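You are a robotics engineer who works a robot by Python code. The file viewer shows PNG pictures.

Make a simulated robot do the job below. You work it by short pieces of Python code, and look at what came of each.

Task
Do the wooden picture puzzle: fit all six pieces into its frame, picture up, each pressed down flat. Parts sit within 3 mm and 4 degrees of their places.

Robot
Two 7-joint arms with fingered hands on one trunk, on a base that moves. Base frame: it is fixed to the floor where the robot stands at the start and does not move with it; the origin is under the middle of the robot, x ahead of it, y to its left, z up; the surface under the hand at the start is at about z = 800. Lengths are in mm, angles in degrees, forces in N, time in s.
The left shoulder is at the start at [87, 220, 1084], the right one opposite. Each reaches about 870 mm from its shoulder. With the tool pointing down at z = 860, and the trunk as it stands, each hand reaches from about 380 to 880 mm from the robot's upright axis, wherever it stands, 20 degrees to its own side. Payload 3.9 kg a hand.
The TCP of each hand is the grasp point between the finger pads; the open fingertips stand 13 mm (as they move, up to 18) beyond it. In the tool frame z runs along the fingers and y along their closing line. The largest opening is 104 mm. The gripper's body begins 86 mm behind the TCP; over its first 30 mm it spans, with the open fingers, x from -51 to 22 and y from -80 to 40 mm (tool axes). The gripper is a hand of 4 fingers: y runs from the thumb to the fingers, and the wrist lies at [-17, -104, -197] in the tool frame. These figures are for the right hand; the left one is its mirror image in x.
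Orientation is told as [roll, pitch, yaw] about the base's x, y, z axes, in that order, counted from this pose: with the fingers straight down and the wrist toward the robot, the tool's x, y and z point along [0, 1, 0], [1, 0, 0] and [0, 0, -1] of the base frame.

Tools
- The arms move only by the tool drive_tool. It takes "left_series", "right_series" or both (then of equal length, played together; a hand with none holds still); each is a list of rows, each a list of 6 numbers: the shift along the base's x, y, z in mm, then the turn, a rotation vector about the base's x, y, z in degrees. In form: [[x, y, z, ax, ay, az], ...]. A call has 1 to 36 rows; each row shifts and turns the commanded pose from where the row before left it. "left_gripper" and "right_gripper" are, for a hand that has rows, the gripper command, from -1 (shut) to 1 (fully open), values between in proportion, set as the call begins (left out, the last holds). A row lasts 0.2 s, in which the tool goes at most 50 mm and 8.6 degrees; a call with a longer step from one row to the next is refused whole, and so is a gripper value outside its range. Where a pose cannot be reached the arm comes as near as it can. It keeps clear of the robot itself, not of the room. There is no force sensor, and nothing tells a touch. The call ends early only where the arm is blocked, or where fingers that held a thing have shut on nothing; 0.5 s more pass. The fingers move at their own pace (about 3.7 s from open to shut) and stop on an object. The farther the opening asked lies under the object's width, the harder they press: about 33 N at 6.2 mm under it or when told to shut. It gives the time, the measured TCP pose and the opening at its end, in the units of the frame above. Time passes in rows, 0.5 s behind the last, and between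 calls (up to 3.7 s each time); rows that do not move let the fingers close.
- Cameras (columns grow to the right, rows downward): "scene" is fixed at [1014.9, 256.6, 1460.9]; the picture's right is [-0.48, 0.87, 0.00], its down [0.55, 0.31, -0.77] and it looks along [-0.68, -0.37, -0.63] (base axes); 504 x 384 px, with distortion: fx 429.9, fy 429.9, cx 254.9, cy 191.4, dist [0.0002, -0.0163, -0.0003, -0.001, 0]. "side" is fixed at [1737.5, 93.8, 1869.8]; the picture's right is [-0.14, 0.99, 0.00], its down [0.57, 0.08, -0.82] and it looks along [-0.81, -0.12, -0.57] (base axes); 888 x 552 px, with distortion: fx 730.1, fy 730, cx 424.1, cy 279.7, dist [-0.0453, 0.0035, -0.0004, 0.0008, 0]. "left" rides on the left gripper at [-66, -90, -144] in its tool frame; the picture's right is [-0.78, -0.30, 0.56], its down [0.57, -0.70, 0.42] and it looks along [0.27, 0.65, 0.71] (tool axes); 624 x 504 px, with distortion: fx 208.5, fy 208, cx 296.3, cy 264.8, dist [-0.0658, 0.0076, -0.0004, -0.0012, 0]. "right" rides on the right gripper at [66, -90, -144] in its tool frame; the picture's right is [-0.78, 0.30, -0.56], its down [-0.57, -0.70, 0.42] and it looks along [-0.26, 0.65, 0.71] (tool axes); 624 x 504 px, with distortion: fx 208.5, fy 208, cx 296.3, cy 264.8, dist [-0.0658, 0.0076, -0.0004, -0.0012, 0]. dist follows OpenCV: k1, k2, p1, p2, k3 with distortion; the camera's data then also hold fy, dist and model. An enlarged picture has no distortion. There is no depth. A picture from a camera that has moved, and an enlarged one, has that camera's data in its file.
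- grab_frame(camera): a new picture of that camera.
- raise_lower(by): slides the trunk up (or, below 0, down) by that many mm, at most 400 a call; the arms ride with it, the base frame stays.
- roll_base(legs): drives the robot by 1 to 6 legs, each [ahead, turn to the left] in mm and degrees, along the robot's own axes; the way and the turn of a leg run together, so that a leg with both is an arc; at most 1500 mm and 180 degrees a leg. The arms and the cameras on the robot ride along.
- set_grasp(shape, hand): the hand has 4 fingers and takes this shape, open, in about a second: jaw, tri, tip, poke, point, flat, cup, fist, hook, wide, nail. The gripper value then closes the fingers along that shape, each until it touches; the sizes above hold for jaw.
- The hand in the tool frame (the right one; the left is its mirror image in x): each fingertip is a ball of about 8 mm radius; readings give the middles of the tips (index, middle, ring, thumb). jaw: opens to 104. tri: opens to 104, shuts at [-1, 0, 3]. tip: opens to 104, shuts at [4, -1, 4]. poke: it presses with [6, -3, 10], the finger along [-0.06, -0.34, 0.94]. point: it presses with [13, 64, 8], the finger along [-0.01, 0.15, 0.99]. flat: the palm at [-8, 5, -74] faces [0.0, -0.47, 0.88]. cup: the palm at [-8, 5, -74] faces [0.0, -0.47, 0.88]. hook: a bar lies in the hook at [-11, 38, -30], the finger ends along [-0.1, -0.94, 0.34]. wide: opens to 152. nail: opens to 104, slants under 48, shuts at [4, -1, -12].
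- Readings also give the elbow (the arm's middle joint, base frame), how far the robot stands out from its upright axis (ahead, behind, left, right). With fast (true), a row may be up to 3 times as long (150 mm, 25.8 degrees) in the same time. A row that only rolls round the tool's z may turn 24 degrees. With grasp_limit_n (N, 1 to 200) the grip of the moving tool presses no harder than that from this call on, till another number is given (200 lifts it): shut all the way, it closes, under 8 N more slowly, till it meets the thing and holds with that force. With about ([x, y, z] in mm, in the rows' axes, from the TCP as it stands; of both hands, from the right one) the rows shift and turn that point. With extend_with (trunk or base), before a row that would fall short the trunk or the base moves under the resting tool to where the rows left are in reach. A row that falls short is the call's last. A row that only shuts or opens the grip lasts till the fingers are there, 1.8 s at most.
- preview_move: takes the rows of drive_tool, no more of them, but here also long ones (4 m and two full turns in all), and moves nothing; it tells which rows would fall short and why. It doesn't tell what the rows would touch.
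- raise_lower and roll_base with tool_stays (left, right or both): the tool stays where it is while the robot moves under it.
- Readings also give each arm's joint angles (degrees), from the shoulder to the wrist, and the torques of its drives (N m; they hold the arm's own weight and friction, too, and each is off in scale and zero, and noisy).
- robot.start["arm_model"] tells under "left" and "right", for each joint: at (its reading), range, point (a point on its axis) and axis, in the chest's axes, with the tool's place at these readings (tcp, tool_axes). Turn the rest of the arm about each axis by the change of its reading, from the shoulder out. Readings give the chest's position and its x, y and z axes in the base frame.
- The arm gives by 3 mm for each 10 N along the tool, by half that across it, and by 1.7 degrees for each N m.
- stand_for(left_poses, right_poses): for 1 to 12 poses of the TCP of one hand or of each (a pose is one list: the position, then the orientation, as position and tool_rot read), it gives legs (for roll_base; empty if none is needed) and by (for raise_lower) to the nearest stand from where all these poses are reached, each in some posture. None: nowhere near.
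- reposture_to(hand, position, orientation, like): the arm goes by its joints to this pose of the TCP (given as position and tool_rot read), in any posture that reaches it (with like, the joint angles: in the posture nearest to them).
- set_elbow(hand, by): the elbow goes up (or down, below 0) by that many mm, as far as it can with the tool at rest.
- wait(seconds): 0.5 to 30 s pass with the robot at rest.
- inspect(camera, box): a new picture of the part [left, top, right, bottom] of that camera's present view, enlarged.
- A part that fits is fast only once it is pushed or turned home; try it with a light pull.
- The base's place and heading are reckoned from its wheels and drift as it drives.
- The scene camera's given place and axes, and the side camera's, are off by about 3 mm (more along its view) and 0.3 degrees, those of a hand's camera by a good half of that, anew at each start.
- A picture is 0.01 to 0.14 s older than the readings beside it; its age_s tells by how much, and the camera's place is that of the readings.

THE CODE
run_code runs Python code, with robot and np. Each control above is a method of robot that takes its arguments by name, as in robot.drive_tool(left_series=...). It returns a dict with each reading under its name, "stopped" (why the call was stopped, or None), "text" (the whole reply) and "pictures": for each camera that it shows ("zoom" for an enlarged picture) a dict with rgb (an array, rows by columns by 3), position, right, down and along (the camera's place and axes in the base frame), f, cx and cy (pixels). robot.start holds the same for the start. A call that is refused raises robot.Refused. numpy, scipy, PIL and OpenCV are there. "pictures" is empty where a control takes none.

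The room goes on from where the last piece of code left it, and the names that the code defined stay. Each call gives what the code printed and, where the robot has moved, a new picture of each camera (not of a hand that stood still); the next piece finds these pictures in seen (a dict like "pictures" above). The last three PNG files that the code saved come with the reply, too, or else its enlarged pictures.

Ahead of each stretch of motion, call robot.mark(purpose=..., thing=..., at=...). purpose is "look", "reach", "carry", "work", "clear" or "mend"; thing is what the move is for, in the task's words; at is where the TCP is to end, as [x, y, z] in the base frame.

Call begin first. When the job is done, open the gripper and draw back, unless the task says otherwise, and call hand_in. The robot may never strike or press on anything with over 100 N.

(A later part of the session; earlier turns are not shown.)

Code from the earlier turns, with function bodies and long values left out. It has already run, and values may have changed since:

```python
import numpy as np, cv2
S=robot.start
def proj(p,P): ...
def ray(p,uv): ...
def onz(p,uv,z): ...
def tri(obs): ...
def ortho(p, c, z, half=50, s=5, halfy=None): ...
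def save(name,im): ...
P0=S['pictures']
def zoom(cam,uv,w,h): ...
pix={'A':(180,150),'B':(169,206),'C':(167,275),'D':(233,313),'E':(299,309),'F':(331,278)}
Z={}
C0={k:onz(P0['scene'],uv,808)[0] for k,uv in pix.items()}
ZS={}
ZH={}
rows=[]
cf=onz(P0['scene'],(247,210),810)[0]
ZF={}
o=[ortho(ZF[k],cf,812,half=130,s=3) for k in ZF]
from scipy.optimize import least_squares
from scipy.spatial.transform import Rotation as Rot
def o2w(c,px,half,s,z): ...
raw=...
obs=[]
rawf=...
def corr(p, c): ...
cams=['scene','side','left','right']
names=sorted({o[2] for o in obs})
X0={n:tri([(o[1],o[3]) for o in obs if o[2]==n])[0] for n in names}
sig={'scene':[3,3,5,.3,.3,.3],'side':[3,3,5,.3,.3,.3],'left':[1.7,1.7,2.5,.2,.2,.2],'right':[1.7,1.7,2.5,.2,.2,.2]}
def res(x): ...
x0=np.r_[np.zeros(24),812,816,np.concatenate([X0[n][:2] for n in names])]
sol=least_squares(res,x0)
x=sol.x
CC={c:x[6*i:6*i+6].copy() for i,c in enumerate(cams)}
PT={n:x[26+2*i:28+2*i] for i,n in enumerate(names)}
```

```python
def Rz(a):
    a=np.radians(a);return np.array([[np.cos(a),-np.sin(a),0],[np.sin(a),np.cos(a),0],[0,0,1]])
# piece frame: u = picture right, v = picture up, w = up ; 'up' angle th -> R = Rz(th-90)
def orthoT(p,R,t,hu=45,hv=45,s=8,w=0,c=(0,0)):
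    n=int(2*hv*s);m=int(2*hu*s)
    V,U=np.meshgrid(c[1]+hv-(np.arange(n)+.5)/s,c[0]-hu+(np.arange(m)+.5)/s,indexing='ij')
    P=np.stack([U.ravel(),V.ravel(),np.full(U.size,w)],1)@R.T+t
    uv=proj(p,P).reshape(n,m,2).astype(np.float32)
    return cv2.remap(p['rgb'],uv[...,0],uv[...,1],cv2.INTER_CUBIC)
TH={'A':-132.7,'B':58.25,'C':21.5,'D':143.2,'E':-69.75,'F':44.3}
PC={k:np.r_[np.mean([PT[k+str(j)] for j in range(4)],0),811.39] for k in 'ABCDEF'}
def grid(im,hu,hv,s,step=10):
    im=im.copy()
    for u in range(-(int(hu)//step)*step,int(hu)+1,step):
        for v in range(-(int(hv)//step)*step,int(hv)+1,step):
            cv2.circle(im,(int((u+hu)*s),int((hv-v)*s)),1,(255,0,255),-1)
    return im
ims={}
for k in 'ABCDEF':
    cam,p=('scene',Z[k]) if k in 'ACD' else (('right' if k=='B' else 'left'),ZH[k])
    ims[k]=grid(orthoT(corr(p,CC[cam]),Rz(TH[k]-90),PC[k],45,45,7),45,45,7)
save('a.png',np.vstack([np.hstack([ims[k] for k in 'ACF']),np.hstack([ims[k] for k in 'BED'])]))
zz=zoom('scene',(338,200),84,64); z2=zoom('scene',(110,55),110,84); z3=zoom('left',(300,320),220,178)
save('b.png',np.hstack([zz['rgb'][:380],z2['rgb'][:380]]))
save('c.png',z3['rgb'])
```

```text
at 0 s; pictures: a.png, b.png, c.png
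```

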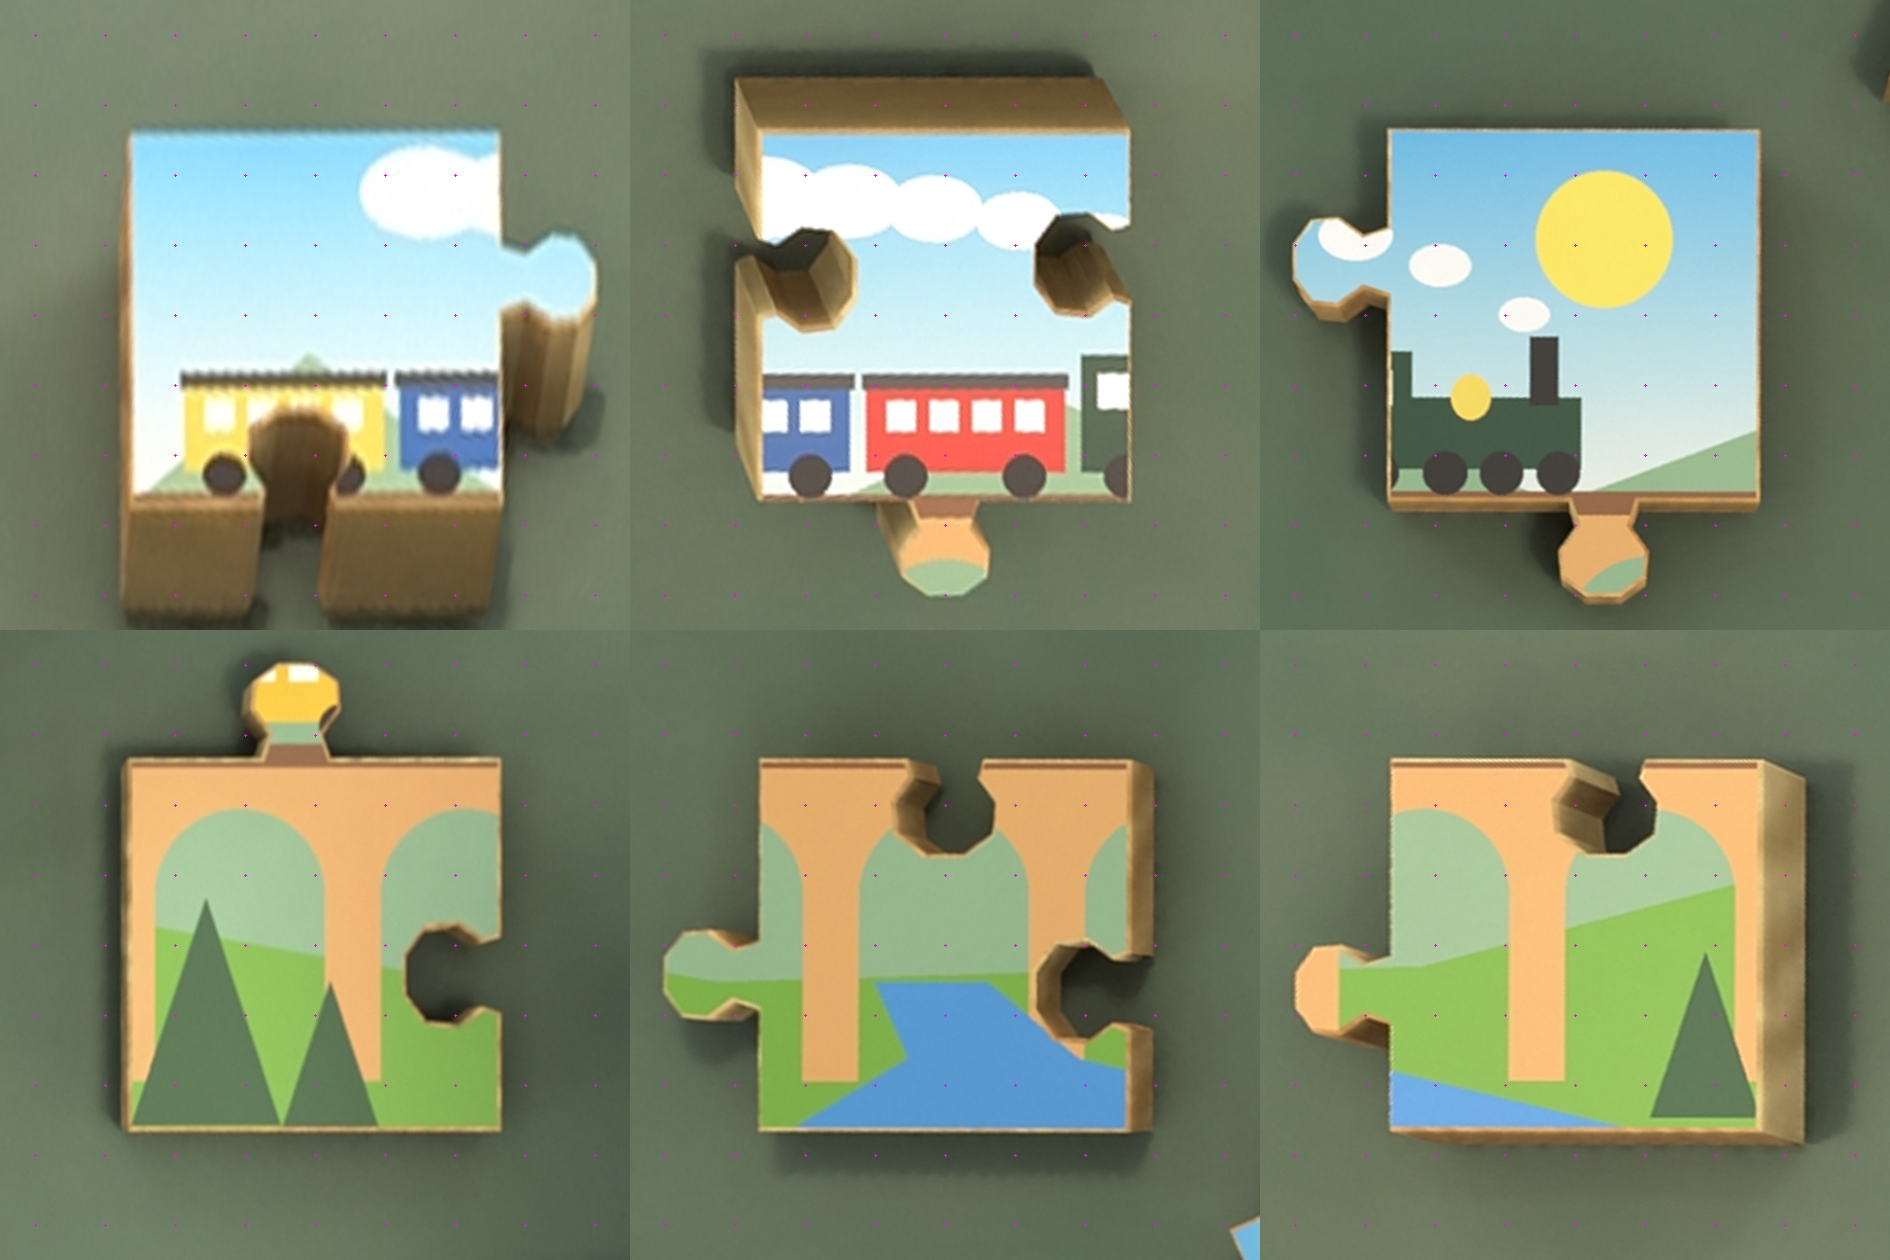

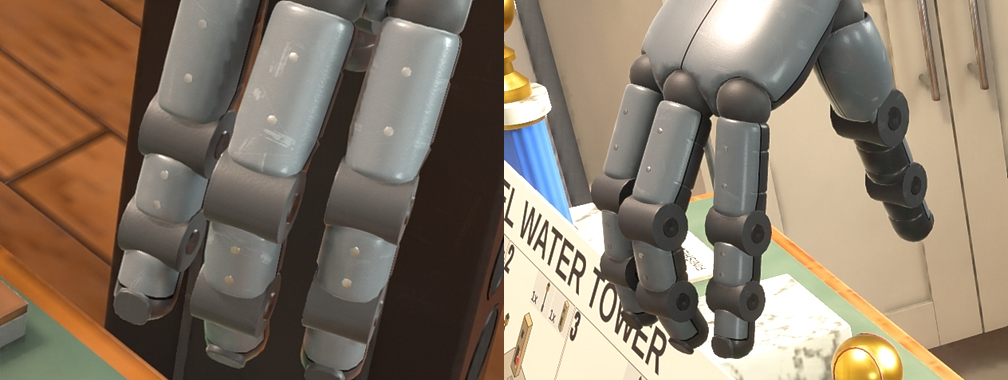

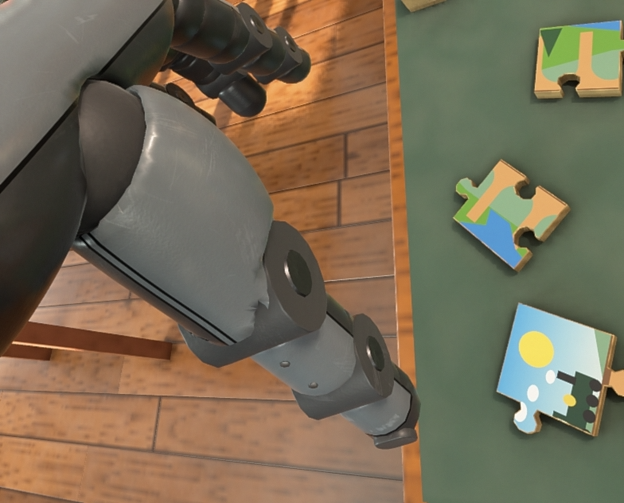

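```python
AM=S['arm_model']
R0=np.array([[0,1,0],[1,0,0],[0,0,-1.]]).T
def rpy2R(r): return Rot.from_euler('xyz',r,degrees=True).as_matrix()@R0
def R2rpy(R): return Rot.from_matrix(R@R0.T).as_euler('xyz',degrees=True)
def fk(h,q,full=False):
    m=AM[h];R=np.eye(3);t=np.zeros(3);pts=[]
    for i in range(7):
        a=np.array(m['axis'][i]);a=a/np.linalg.norm(a);p=np.array(m['point'][i])
        pts.append(R@p+t)
        Ri=cv2.Rodrigues(a*np.radians(q[i]-m['at'][i]))[0]
        t=t+R@(p-Ri@p);R=R@Ri
    out=(R@np.array(m['tcp'])+t,R@np.array(m['tool_axes']).T)
    return out+(pts,) if full else out
def ik(h,P,R,q0,chest):
    rg=np.array(AM[h]['range']);mid=rg.mean(1);hw=(rg[:,1]-rg[:,0])/2
    def f(q):
        p,Rq=fk(h,q)
        return np.r_[p+chest-P,np.degrees(cv2.Rodrigues(Rq@R.T)[0].ravel())*3,0.5*((q-mid)/hw)**3,0.002*(q-q0)]
    s=least_squares(f,np.clip(q0,rg[:,0]+.1,rg[:,1]-.1),bounds=(rg[:,0],rg[:,1]),max_nfev=40)
    return s.x,np.linalg.norm(s.fun[:6]),np.min(hw-abs(s.x-mid))
FR={'c':np.array([392.26,-116.3,816.26]),'th':-25.06}
CELL={'A':(-54,27),'C':(0,27),'F':(54,27),'B':(-54,-27),'E':(0,-27),'D':(54,-27)}
def cellpos(k): return FR['c']+Rz(FR['th']-90)@np.r_[CELL[k],6]
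plans=[('A','right',-42.7,65),('B','left',-32,-115),('B','right',148,65),('C','right',21.5,-25),('C','left',21.5,-25),('D','left',53,-115),('D','right',143,-25),('E','left',-70,-25),('F','left',-46,-115),('F','left',44,-25)]
for lift in (100,200):
    print('lift',lift)
    for k,h,y0,y1 in plans:
        q=np.array(AM[h]['at'],float);out=[]
        for a in (0,.5,1):
            P=(1-a)*PC[k]+a*cellpos(k)+[0,0,8]
            q,e,mg=ik(h,P,rpy2R([0,0,y0+(y1-y0)*a]),q,np.array([0,0,1075.7+lift]))
            if a!=.5: out.append((np.round(q).astype(int).tolist(),round(e,1),round(mg)))
        print(k,h,out)
```

```text
lift 100
A right [([-38, 137, -39, 144, -18, -50, 172], np.float64(11.8), 0), ([38, 69, -65, 131, 56, -43, 8], np.float64(0.0), 13)]
B left [([87, 1, -102, 81, 43, -53, 91], np.float64(0.0), 24), ([91, 43, -103, 114, 117, -30, -49], np.float64(0.0), 30)]
B right [([56, 68, -68, 94, 116, -90, -115], np.float64(0.0), 25), ([28, 65, -61, 138, 45, -49, 14], np.float64(0.0), 6)]
C right [([44, 54, -61, 99, 42, -49, 40], np.float64(0.0), 45), ([28, 54, -70, 136, 7, -100, 105], np.float64(0.0), 8)]
C left [([80, -3, -93, 51, 49, -74, 105], np.float64(0.0), 20), ([49, 24, -82, 115, 14, -81, 76], np.float64(0.0), 29)]
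D left [([59, 8, -65, 63, 23, -99, 113], np.float64(0.0), 16), ([43, 19, -64, 110, 67, -72, -31], np.float64(0.0), 34)]
D right [([76, 3, -50, 21, 91, -91, -116], np.float64(29.0), 19), ([109, -23, 147, 135, -38, -88, -84], np.float64(124.5), 0)]
E left [([41, 50, -50, 100, 78, -55, -26], np.float64(0.0), 44), ([32, 22, -77, 122, 2, -88, 67], np.float64(0.0), 22)]
F left [([12, 51, -36, 125, 43, -60, 7], np.float64(0.0), 19), ([64, 21, -75, 98, 86, -56, -34], np.float64(0.0), 44)]
F left [([33, 41, -64, 119, 13, -109, 113], np.float64(0.0), 6), ([64, 17, -92, 110, 22, -80, 91], np.float64(0.0), 34)]
lift 200
A right [([-17, 96, -60, 131, -17, -60, 140], np.float64(0.0), 13), ([33, 60, -72, 118, 47, -34, 6], np.float64(0.0), 26)]
B left [([68, -7, -103, 63, 30, -49, 85], np.float64(0.0), 16), ([79, 34, -106, 103, 110, -27, -53], np.float64(0.0), 41)]
B right [([46, 56, -66, 81, 106, -87, -121], np.float64(0.0), 28), ([17, 54, -61, 124, 36, -45, 4], np.float64(0.0), 20)]
C right [([45, 48, -74, 86, 35, -35, 48], np.float64(0.0), 58), ([27, 51, -80, 122, -1, -88, 112], np.float64(0.0), 22)]
C left [([77, -23, -135, 21, 85, -52, 104], np.float64(5.6), 0), ([108, 1, -139, 103, 23, -42, 150], np.float64(0.0), 8)]
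D left [([62, 2, -84, 45, 36, -82, 121], np.float64(0.0), 25), ([54, 22, -84, 99, 74, -48, -34], np.float64(0.0), 45)]
D right [([68, 2, -56, 21, 91, -79, -120], np.float64(48.7), 19), ([-43, -7, -34, 121, -47, -59, 45], np.float64(0.0), 16)]
E left [([45, 47, -67, 87, 84, -40, -33], np.float64(0.0), 57), ([31, 23, -86, 109, -4, -73, 74], np.float64(0.0), 35)]
F left [([11, 47, -45, 112, 37, -47, 5], np.float64(0.0), 32), ([60, 15, -83, 86, 86, -48, -43], np.float64(0.0), 38)]
F left [([27, 36, -69, 105, 4, -96, 115], np.float64(0.0), 19), ([49, 12, -94, 96, 8, -71, 86], np.float64(0.0), 35)]
at 0 s; pictures: none, as the robot has not moved
```

```python
import time
from scipy.ndimage import map_coordinates, gaussian_filter
from shapely.geometry import Polygon
```

```text
Traceback (most recent call last):
  File "code8", line 4, in <module>
    from shapely.geometry import Polygon
ModuleNotFoundError: No module named 'shapely'
at 0 s; pictures: none, as the robot has not moved
```

```python
import time
from scipy.ndimage import map_coordinates, gaussian_filter
TAB=[(0,4.85),(3.4,3.75),(7.6,6.35),(11.2,5.85),(13.7,2.5)]   # (distance beyond the piece's side, half width)
SOC=[(0,5.45),(-3.0,4.55),(-7.0,7.3),(-11.1,6.7),(-13.7,2.9)]
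SIDES={'A':{'r':(1,5.15),'b':(-1,-2.6)},'C':{'l':(-1,5.15),'r':(-1,7.35),'b':(1,0)},'F':{'l':(1,7.35),'b':(1,4.1)},
       'B':{'t':(1,-2.6),'r':(-1,-4.1)},'E':{'l':(1,-4.1),'t':(-1,0),'r':(-1,-6.45)},'D':{'l':(1,-6.45),'t':(-1,4.1)}}
def outline(k,h=26.5):
    pts=[]
    for s,n in (('b',(0,-1)),('r',(1,0)),('t',(0,1)),('l',(-1,0))):
        n=np.array(n,float);t=np.array([-n[1],n[0]]);pts.append(h*n-h*t)
        if s in SIDES[k]:
            sg,o=SIDES[k][s];pr=TAB if sg>0 else SOC;c=h*n+o*abs(t)
            pts+=[c+d*n-w*t for d,w in pr]+[c+d*n+w*t for d,w in pr[::-1]]
    return np.c_[np.array(pts),np.zeros(len(pts))]
OL={k:outline(k) for k in 'ABCDEF'}
SZ={'scene':(504,384),'side':(888,552),'left':(624,504),'right':(624,504)}
def big(cam,pts,mag=6,pad=4):
    """mosaic of enlargements covering the world points"""
    p=robot.grab_frame(camera=cam)['pictures'][cam];W,H=SZ[cam]
    uv=proj(corr(p,CC[cam]),pts);lo=np.maximum(uv.min(0)-pad,0);hi=np.minimum(uv.max(0)+pad,[W,H])
    w,h=int(W/mag),int(H/mag)
    def st(a,b,w,W):
        if b-a<=w: return [int(np.clip((a+b-w)/2,0,W-w))]
        return [int(v) for v in np.linspace(a,b-w,int(np.ceil((b-a-w)/(w*.9)))+1)]
    T=[robot.inspect(camera=cam,box=[x,y,x+w,y+h])['pictures']['zoom'] for x in st(lo[0],hi[0],w,W) for y in st(lo[1],hi[1],h,H)]
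    if len(T)==1: q=dict(T[0])
    else:
        f=np.mean([t['f'] for t in T])
        x0=min(-t['cx']/t['f'] for t in T);x1=max((t['rgb'].shape[1]-t['cx'])/t['f'] for t in T)
        y0=min(-t['cy']/t['f'] for t in T);y1=max((t['rgb'].shape[0]-t['cy'])/t['f'] for t in T)
        sz=(int((x1-x0)*f),int((y1-y0)*f));im=np.zeros((sz[1],sz[0],3),np.uint8)
        for t in T:
            assert np.allclose(t['along'],T[0]['along'],atol=1e-3)
            s=f/t['f'];M=np.array([[s,0,-x0*f-s*t['cx']],[0,s,-y0*f-s*t['cy']]])
            a=cv2.warpAffine(t['rgb'],M,sz,flags=cv2.INTER_CUBIC);mk=np.zeros(t['rgb'].shape[:2],np.uint8);mk[3:-3,3:-3]=1
            m=cv2.warpAffine(mk,M,sz,flags=cv2.INTER_NEAREST)>0;im[m]=a[m]
        q=dict(T[0]);q.update(rgb=im,f=f,cx=-x0*f,cy=-y0*f)
    q['cam']=cam;return q
def cp(p): return corr(p,CC[p['cam']])
def mktemplate(p,R,t,k,s=8,sig=1.6,thr=3.0):
    im=orthoT(p,R,t,45,45,s).astype(float)
    gx=np.stack([gaussian_filter(im[...,c],sig,order=(0,1)) for c in range(3)],-1);gy=np.stack([gaussian_filter(im[...,c],sig,order=(1,0)) for c in range(3)],-1)
    a=(gx*gx).sum(-1);b=(gx*gy).sum(-1);c=(gy*gy).sum(-1);mag=np.sqrt(a+c)
    a,b,c=[gaussian_filter(v,2.) for v in (a,b,c)];ang=.5*np.arctan2(2*b,a-c);coh=np.sqrt((a-c)**2+4*b*b)/(a+c+1e-6)
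    m=np.zeros(mag.shape,np.uint8);cv2.fillPoly(m,[np.round(np.c_[(OL[k][:,0]+45)*s,(45-OL[k][:,1])*s]).astype(np.int32)],1)
    m=cv2.erode(m,np.ones((int(3.4*s),)*2,np.uint8))
    yy,xx=np.nonzero((m>0)&(mag>thr)&(coh>.9));nx,ny=np.cos(ang[yy,xx]),np.sin(ang[yy,xx])
    m0=mag[yy,xx];m1=map_coordinates(mag,[yy+ny,xx+nx],order=3);m2=map_coordinates(mag,[yy-ny,xx-nx],order=3)
    ok=(m0>m1)&(m0>=m2);d=.5*(m1-m2)/(2*m0-m1-m2+1e-9)
    g=gx[yy,xx]*nx[:,None]+gy[yy,xx]*ny[:,None]
    X=np.c_[(xx+d*nx+.5)/s-45,45-(yy+d*ny+.5)/s,0*xx][ok];N=np.c_[nx,-ny,0*nx][ok];g=g[ok]
    _,i=np.unique(np.round(X[:,:2]/.6),axis=0,return_index=True)
    return {'X':X[i],'N':N[i],'G':g[i]/np.linalg.norm(g[i],axis=1,keepdims=True)}
def search(p,X,N,G,rad,sig=1.2,thr=2.5):
    T=np.cross(N,[0,0,1.]);uv=proj(p,X);tt=proj(p,X+.1*T)-uv;tt/=np.linalg.norm(tt,axis=1,keepdims=True)
    n=np.c_[-tt[:,1],tt[:,0]];sc=((proj(p,X+.1*N)-uv)*n).sum(1)*10;n*=np.sign(sc)[:,None];sc=abs(sc)
    if '_f' not in p or p['_f'][0] is not p['rgb']: p['_f']=(p['rgb'],cv2.GaussianBlur(p['rgb'].astype(np.float32),(0,0),sig))
    F=p['_f'][1];rp=np.maximum(rad*sc,1.6);Rr=int(np.ceil(rp.max()*2))+3;ss=np.arange(-Rr,Rr+1)*.5
    Q=(uv[:,None]+ss[None,:,None]*n[:,None]).astype(np.float32)
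    pr=cv2.remap(F,Q[...,0],Q[...,1],cv2.INTER_LINEAR);g=pr[:,2:]-pr[:,:-2];ss=ss[1:-1];mg=np.linalg.norm(g,axis=2)
    if G is not None:
        e=(g*G[:,None]).sum(2);cs=e/(mg+1e-6);sco=np.where(cs>.85,e,0)
    else: e=mg;sco=mg
    pk=np.zeros_like(e,bool);pk[:,1:-1]=(e[:,1:-1]>=e[:,2:])&(e[:,1:-1]>e[:,:-2])
    sco=sco*pk*(abs(ss)[None]<=rp[:,None])*(1-.4*(ss[None]/rp[:,None])**2)
    j=np.clip(sco.argmax(1),2,len(ss)-3);i=np.arange(len(j));a,b,c=e[i,j-2],e[i,j],e[i,j+2]
    d=ss[j]+np.clip(.5*(c-a)/(2*b-a-c+1e-9),-.5,.5);H,W=F.shape[:2]
    ok=(sco[i,j]>thr)&(uv[:,0]>6)&(uv[:,0]<W-6)&(uv[:,1]>6)&(uv[:,1]<H-6)
    return uv+d[:,None]*n,n,ok,sc
def fit(ps,model,R,t,dof=(0,1,5),rads=(3,2,1,.6,.5),prior=None,verbose=True):
    R=R.copy();t=np.array(t,float);dof=list(dof)
    for rad in rads:
        ob=[]
        for p in ps:
            m=model(p,R,t) if callable(model) else model
            q,n,ok,sc=search(p,m['X']@R.T+t,m['N']@R.T,m['G'],rad)
            if ok.sum(): ob.append((p,m['X'][ok],q[ok],n[ok],sc[ok]))
        def un(x):
            v=np.zeros(6);v[dof]=x;return Rot.from_rotvec(np.radians(v[3:])).as_matrix()@R,t+v[:3]
        def f(x):
            R2,t2=un(x);return np.concatenate([((proj(p,X@R2.T+t2)-q)*n).sum(1) for p,X,q,n,sc in ob]+[x*.02])
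        s=least_squares(f,np.zeros(len(dof)),loss='cauchy',f_scale=max(.35,rad*np.median(ob[0][4])*.25*(rad>.7)));R,t=un(s.x)
    if verbose: print('  fit n',[len(o[1]) for o in ob],'inl %.2f med px %.2f'%(np.mean(abs(s.fun)<.7),np.median(abs(s.fun))))
    return R,t
FD={'a':81.5,'b':54.5,'w':22.0}
def rectpts(a,b,z=0,step=1.5):
    X=[];N=[]
    for n,h,l in (((1,0),a,b),((-1,0),a,b),((0,1),b,a),((0,-1),b,a)):
        for s in np.arange(-l+3,l-3,step): X.append([n[0]*h-n[1]*s,n[1]*h+n[0]*s,z]);N.append([n[0],n[1],0])
    return np.array(X,float),np.array(N,float)
def fmodel():
    X1,N1=rectpts(FD['a'],FD['b']);X2,N2=rectpts(FD['a']+FD['w'],FD['b']+FD['w'])
    return {'X':np.r_[X1,X2],'N':np.r_[N1,N2],'G':None}
def draw(p,items,im=None,crop=None,scale=1):
    im=cv2.resize(p['rgb'],None,fx=scale,fy=scale,interpolation=cv2.INTER_CUBIC) if scale!=1 else p['rgb'].copy()
    for X,col in items: cv2.polylines(im,[np.round(((proj(p,X)+.5)*scale-.5)*16).astype(np.int32)],True,col,1,cv2.LINE_AA,4)
    return im
def rect(a,b,z=0): return np.array([[-a,-b,z],[a,-b,z],[a,b,z],[-a,b,z]],float)
RF=Rz(FR['th']-90);tF=FR['c'].copy()
t0=time.time()
BF={c:big(c,rect(105,78)@RF.T+tF) for c in cams};print(time.time()-t0,{c:BF[c]['rgb'].shape for c in cams})
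m=fmodel()
for c in cams:
    p=cp(BF[c]);X=m['X']@RF.T+tF;q,n,ok,sc=search(p,X,m['N']@RF.T,None,1.2);d=((q-proj(p,X))*n).sum(1)/sc
    key=np.round((m['X']*m['N']).sum(1))*m['N'].sum(1)
    print(c,[(int(v),round(float(np.median(d[ok&(key==v)])),2)) for v in np.unique(key) if (ok&(key==v)).sum()>10])
sc_,sd_=corr(P0['scene'],CC['scene']),corr(P0['side'],CC['side'])
print('sign ridge',tri([(sc_,(113,99)),(sd_,(301,238))]),tri([(sc_,(46,40)),(sd_,(163,189))]))
print('ladder top',tri([(sc_,(130,345)),(sd_,(454,393))]))
print('spool',onz(sc_,(135,150),801),'brass',onz(sc_,(166,129),801))
```

```text
24.371036767959595 {'scene': (514, 701, 3), 'side': (549, 888, 3), 'left': (1401, 860, 3), 'right': (1070, 905, 3)}
scene [(-104, -0.22), (-82, 0.59), (-76, -0.58), (-54, -0.05), (54, 0.15), (76, -0.94), (82, -0.58), (104, -1.17)]
side [(-104, -0.51), (-82, 0.27), (-76, -0.21), (-54, -0.2), (54, 0.11), (76, -0.84), (82, -0.31), (104, -1.06)]
left [(-104, -0.63), (-82, 0.46), (-76, -0.71), (-54, 0.22), (54, 0.21), (76, -0.74)]
right [(-104, -0.85), (-82, -0.16), (-76, -0.81), (-54, 0.09), (54, 0.13), (76, -0.66), (82, -0.06), (104, -0.93)]
sign ridge (array([ 494.66, -350.37, 1066.91]), [3.480900781026778, 3.48090078102671]) (array([ 330.02, -734.69, 1062.81]), [0.4525379928439519, 0.452537992843995])
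ladder top (array([ 860.11,   11.17, 1022.7 ]), [3.468973716689237, 3.468973716689113])
spool [[ 324.47 -504.85  801.  ]] brass [[ 196.09 -499.78  801.  ]]
at 0 s; pictures: 048_zoom.png, 049_zoom.png, 050_zoom.png
```

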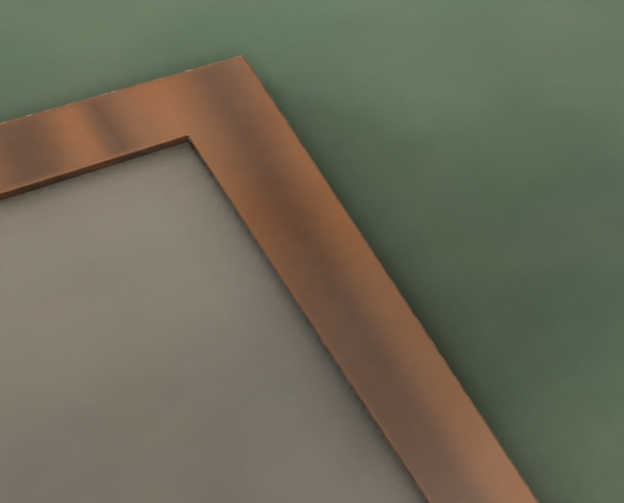

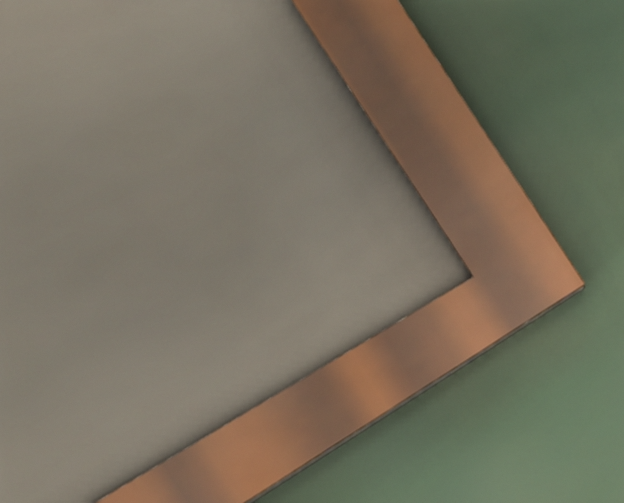

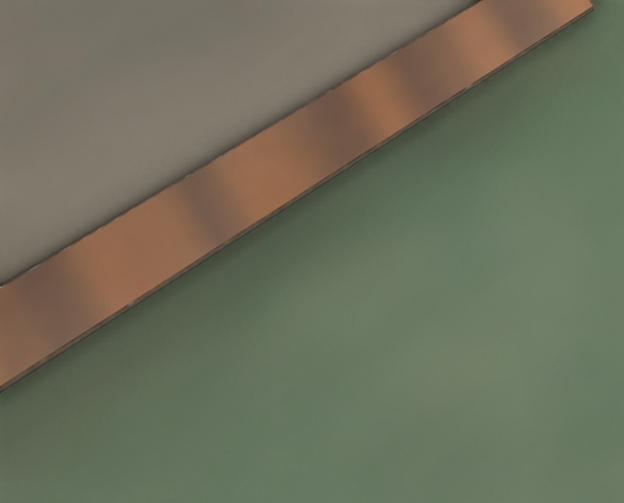

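```python
FD.update(a=81.55,b=54.58,w=21.2)
RF,tF=fit([cp(BF[c]) for c in cams],fmodel(),RF,tF,rads=(1,.7,.6));print(tF,Rot.from_matrix(RF).as_rotvec(degrees=True))
for k in 'ABCDEF':
    Z[k]['cam']='scene';ZS[k]['cam']='side';ZH[k]['cam']='right' if k in 'AB' else 'left'
PP={k:(Rz(TH[k]-90),PC[k].copy()) for k in 'ABCDEF'}
TM={k:mktemplate(cp(Z[k] if k in 'ACD' else ZH[k]),*PP[k],k,thr=2.0) for k in 'ABCDEF'}
print({k:len(TM[k]['X']) for k in TM})
ST=dict(S)
def show(r,h):
    global ST
    ST.update({k:v for k,v in r.items() if k!='pictures'})
    print('t',r.get('t'),'stopped',r['stopped'],'chest',r.get('chest position'))
    for hh in h.split():
        print(' ',hh,r[hh+'_position'],r[hh+'_tool_rot'],'w',r[hh+'_grip_width'],'tips',r[hh+'_fingertips'],'\n   q',r[hh+'_joint angles'],'tq',r[hh+'_joint torques'],'elbow',r[hh+'_elbow'])
robot.mark(purpose='reach',thing='puzzle piece with the sun',at=[484,136,820])
r=robot.raise_lower(by=170,tool_stays='both');show(r,'left right')
r=robot.set_grasp(shape='tri',hand='left');show(r,'left')
```

```text
  fit n [803, 795, 407, 628] inl 0.80 med px 0.36
[ 392.41 -116.04  816.26] [  -0.     -0.   -115.13]
{'A': 703, 'B': 490, 'C': 1154, 'D': 538, 'E': 412, 'F': 571}
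t 3.1 stopped None chest [1.0, 0.8, 1244.8]
  left [516.6, 129.1, 1045.1] [0.1, -0.1, 0.0] w 103.8 tips [[-11.9, 58.7, 3.6], [11.0, 59.9, 3.9], [34.8, 60.2, -0.4], [0.5, -59.9, 1.2]] 
   q [33.5, 50.8, -38.0, 133.3, 32.1, -95.1, 63.6] tq [11.01, 5.2, 7.87, 4.46, -1.34, 0.33, 0.11] elbow [239.0, 420.2, 1105.3]
  right [478.1, -326.5, 1125.1] [0.1, 0.1, 0.0] w 103.5 tips [[12.8, 58.7, 2.5], [-11.6, 60.1, 4.3], [-34.7, 59.5, 0.0], [0.2, -59.8, 0.9]] 
   q [31.9, 128.4, -32.9, 140.8, 85.3, -38.9, 53.3] tq [7.95, 8.84, 7.12, -4.32, -0.86, 0.37, -0.03] elbow [54.1, -457.2, 1415.5]
t 4.0 stopped None chest [1.1, 0.8, 1244.8]
  left [517.6, 130.5, 1046.0] [0.1, -0.1, 0.0] w 103.9 tips [[-11.9, 58.7, 3.6], [11.0, 59.9, 3.9], [30.2, -8.3, -49.2], [0.5, -59.9, 1.2]] 
   q [33.6, 50.8, -37.9, 133.4, 32.1, -95.2, 63.6] tq [10.77, 4.72, 7.68, 4.25, -1.39, 0.41, 0.1] elbow [239.4, 417.6, 1103.0]
at 4 s; pictures: scene, side
```

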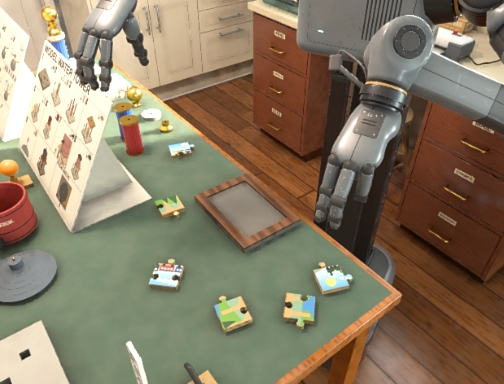

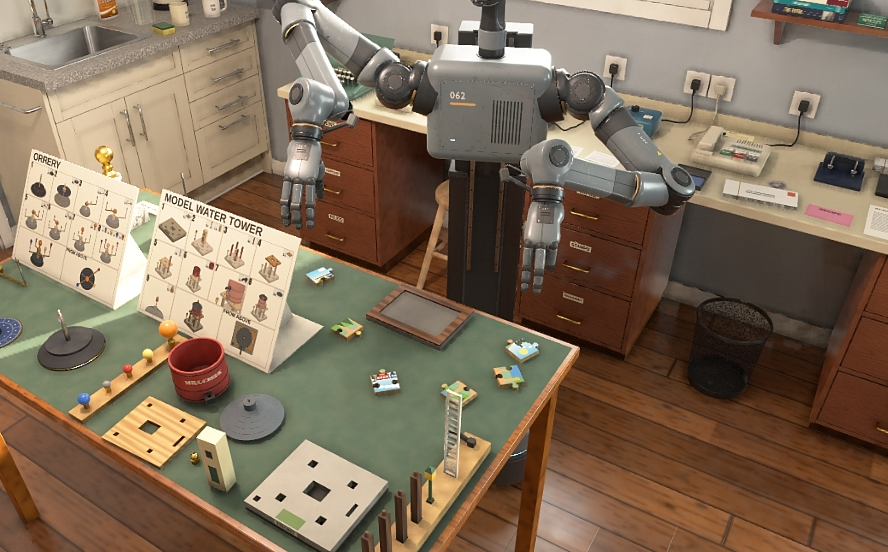

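```python
CMD={'left':[np.array([517.0,130.3,1045.4]),rpy2R([0.0,-0.0,0])],'right':[np.array([478.6,-326.7,1125.7]),rpy2R([0,0,0])]}
def path(h,P,R=None,via=(),n=None,v=40,w=7.5,ease=True):
    P0_,R0_=CMD[h];R=R0_ if R is None else R
    pts=np.array([P0_,*via,P],float)
    for _ in range(4):  # round the corners
        if len(pts)>2:
            q=[pts[0]]
            for i in range(len(pts)-1):
                if i>0:q.append(.75*pts[i]+.25*pts[i+1])
                if i<len(pts)-2:q.append(.25*pts[i]+.75*pts[i+1])
            pts=np.array(q+[pts[-1]])
    s=np.r_[0,np.cumsum(np.linalg.norm(np.diff(pts,axis=0),axis=1))]+np.arange(len(pts))*1e-9
    rv=Rot.from_matrix(R@R0_.T).as_rotvec(degrees=True)
    m=max(s[-1]/v,np.linalg.norm(rv)/w)
    if n is None: n=max(1,int(np.ceil(m))+(1 if ease and m>1 else 0))
    wt=np.ones(n)
    if ease and n>2: wt[0]=wt[-1]=.5
    a=np.r_[0,np.cumsum(wt)]/wt.sum()
    Q=np.stack([np.interp(a*s[-1],s,pts[:,i]) for i in range(3)],1)
    return np.c_[np.diff(Q,axis=0),np.diff(a)[:,None]*rv]
def apply(h,rows):
    for r in rows: CMD[h]=[CMD[h][0]+r[:3],Rot.from_rotvec(r[3:],degrees=True).as_matrix()@CMD[h][1]]
def chain(h,*segs):
    old=list(CMD[h]);out=[]
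    for s in segs:
        rows=path(h,**s);apply(h,rows);out.append(rows)
    CMD[h]=old;return np.vstack(out)
LOG=[]
def drive(rows,width=None,**kw):
    n=max(len(r) for r in rows.values());a={}
    for h,r in rows.items():
        a[h+'_series']=np.vstack([r,np.zeros((n-len(r),6))]).tolist()
        if width and h in width: a[h+'_gripper']=float(width[h]/52-1)
    r=robot.drive_tool(**a,**kw)
    for h in rows: apply(h,rows[h])
    show(r,' '.join(rows))
    for h in rows:
        print('   cmd',CMD[h][0],R2rpy(CMD[h][1]),'read-cmd',np.array(r[h+'_position'])-CMD[h][0]);LOG.append((h,list(CMD[h]),{k:v for k,v in r.items() if k!='pictures'}))
    if r['stopped']: print(r['text'])
    return r
def go(h,P,R=None,width=None,limit=None,**kw):
    return drive({h:path(h,P,R,**kw)},None if width is None else {h:width},**({} if limit is None else {'grasp_limit_n':limit}))
R,t=PP['F'];g=R@[-6.85,7.35,0]+t;print(g)
rows=path('left',[g[0],g[1],842],rpy2R([0,0,-45.7]))
print(robot.preview_move(left_series=rows.tolist())['text'])
r=drive({'left':rows},{'left':80})
```

```text
[484.18 135.9  811.39]
every row is in reach
left fingertips at the last pose, as now bent (base frame): [[517.0, 85.0, 839.0], [534.0, 100.0, 838.0], [500.0, 162.0, 891.0], [442.0, 178.0, 841.0]]
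t 6.0 stopped None chest [1.1, 0.8, 1244.8]
  left [484.9, 134.6, 841.4] [0.0, 0.0, -46.0] w 79.2 tips [[-10.8, 46.5, 3.9], [11.6, 48.0, 3.8], [29.6, -7.4, -54.5], [0.4, -50.0, 2.9]] 
   q [18.4, 59.2, -49.7, 120.1, 41.9, -45.8, 14.2] tq [8.29, 6.55, 8.0, 6.0, -0.98, 0.77, 0.15] elbow [167.8, 454.0, 1096.1]
   cmd [484.18 135.9  842.  ] [  0.    0.  -45.7] read-cmd [ 0.72 -1.3  -0.6 ]
at 6 s; pictures: scene, left, side
```

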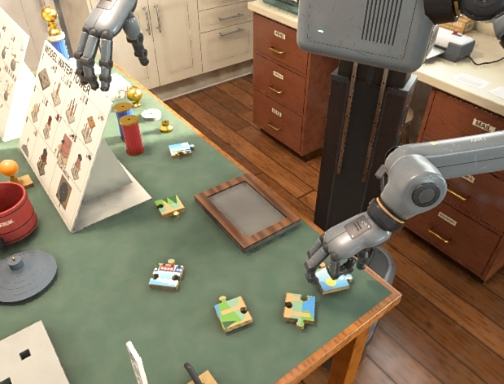

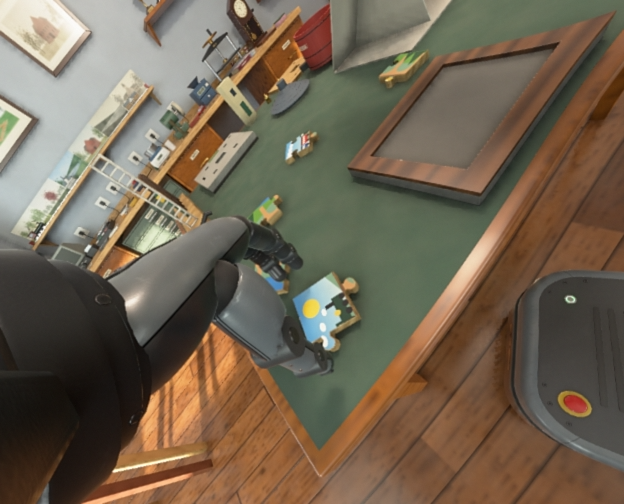

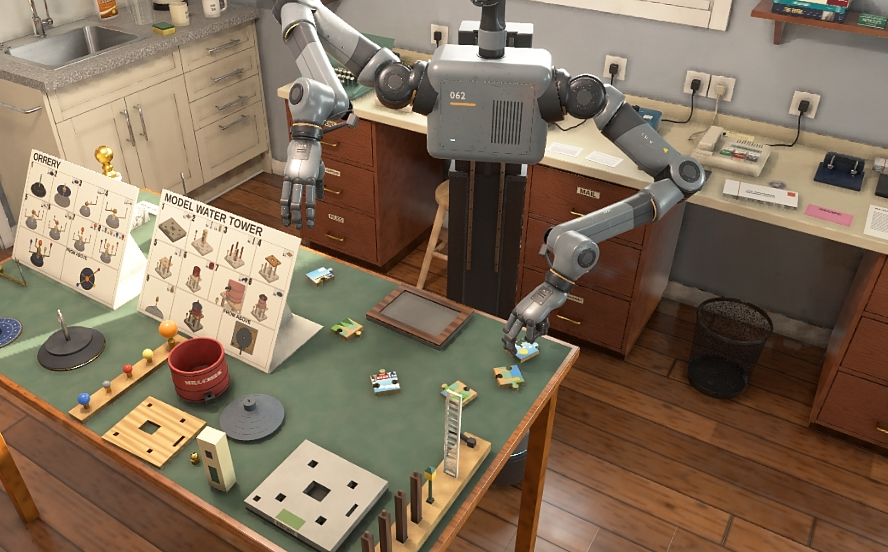

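```python
def pose(h): return np.array(ST[h+'_position']),rpy2R(ST[h+'_tool_rot'])
def tips(h,PR=None):
    P,R=PR or pose(h);return np.array(ST[h+'_fingertips'])[[0,1,3]]@R.T+P
def ball(p,c,r=8):
    d=c-p['position'];d/=np.linalg.norm(d);a=np.cross(d,[0,0,1.]);a/=np.linalg.norm(a);b=np.cross(d,a);th=np.linspace(0,2*np.pi,30)
    return c+r*(np.cos(th)[:,None]*a+np.sin(th)[:,None]*b)
def around(T,r=11): return np.vstack([T+r*np.array(d) for d in ([1,0,0],[-1,0,0],[0,1,0],[0,-1,0],[0,0,1],[0,0,-1])])
R,t=PP['F'];W=np.vstack([OL['F']@R.T+t,around(tips('left'))])
H1={c:big(c,W) for c in ('left','scene','side')}
H1f=big('left',rect(105,78)@RF.T+tF,mag=3)
for c,n,s in (('left','a',1.5),('scene','b',3),('side','c',2)):
    p=cp(H1[c]);save(n+'.png',draw(p,[(OL['F']@R.T+t,(255,0,255))]+[(ball(p,x),(0,255,0)) for x in tips('left')],scale=s))
    R2,t2=fit([p],TM['F'],R,t);print(c,t2-t,Rot.from_matrix(R2@R.T).as_rotvec(degrees=True))
R2,t2=fit([cp(H1[c]) for c in H1],TM['F'],R,t,dof=(0,1,2,5));print(t2-t)
```

```text
fit n [516] inl 1.00 med px 0.07
left [-0.47 -0.74  0.  ] [0.   0.   0.01]
  fit n [290] inl 0.92 med px 0.09
scene [-0.09 -0.05  0.  ] [0. 0. 0.]
  fit n [435] inl 0.98 med px 0.08
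side [-0.38 -0.    0.  ] [ 0.  0. -0.]
  fit n [516, 196, 350] inl 0.67 med px 0.19
[-0.38 -0.76 -0.17]
at 6 s; pictures: a.png, b.png, c.png
```

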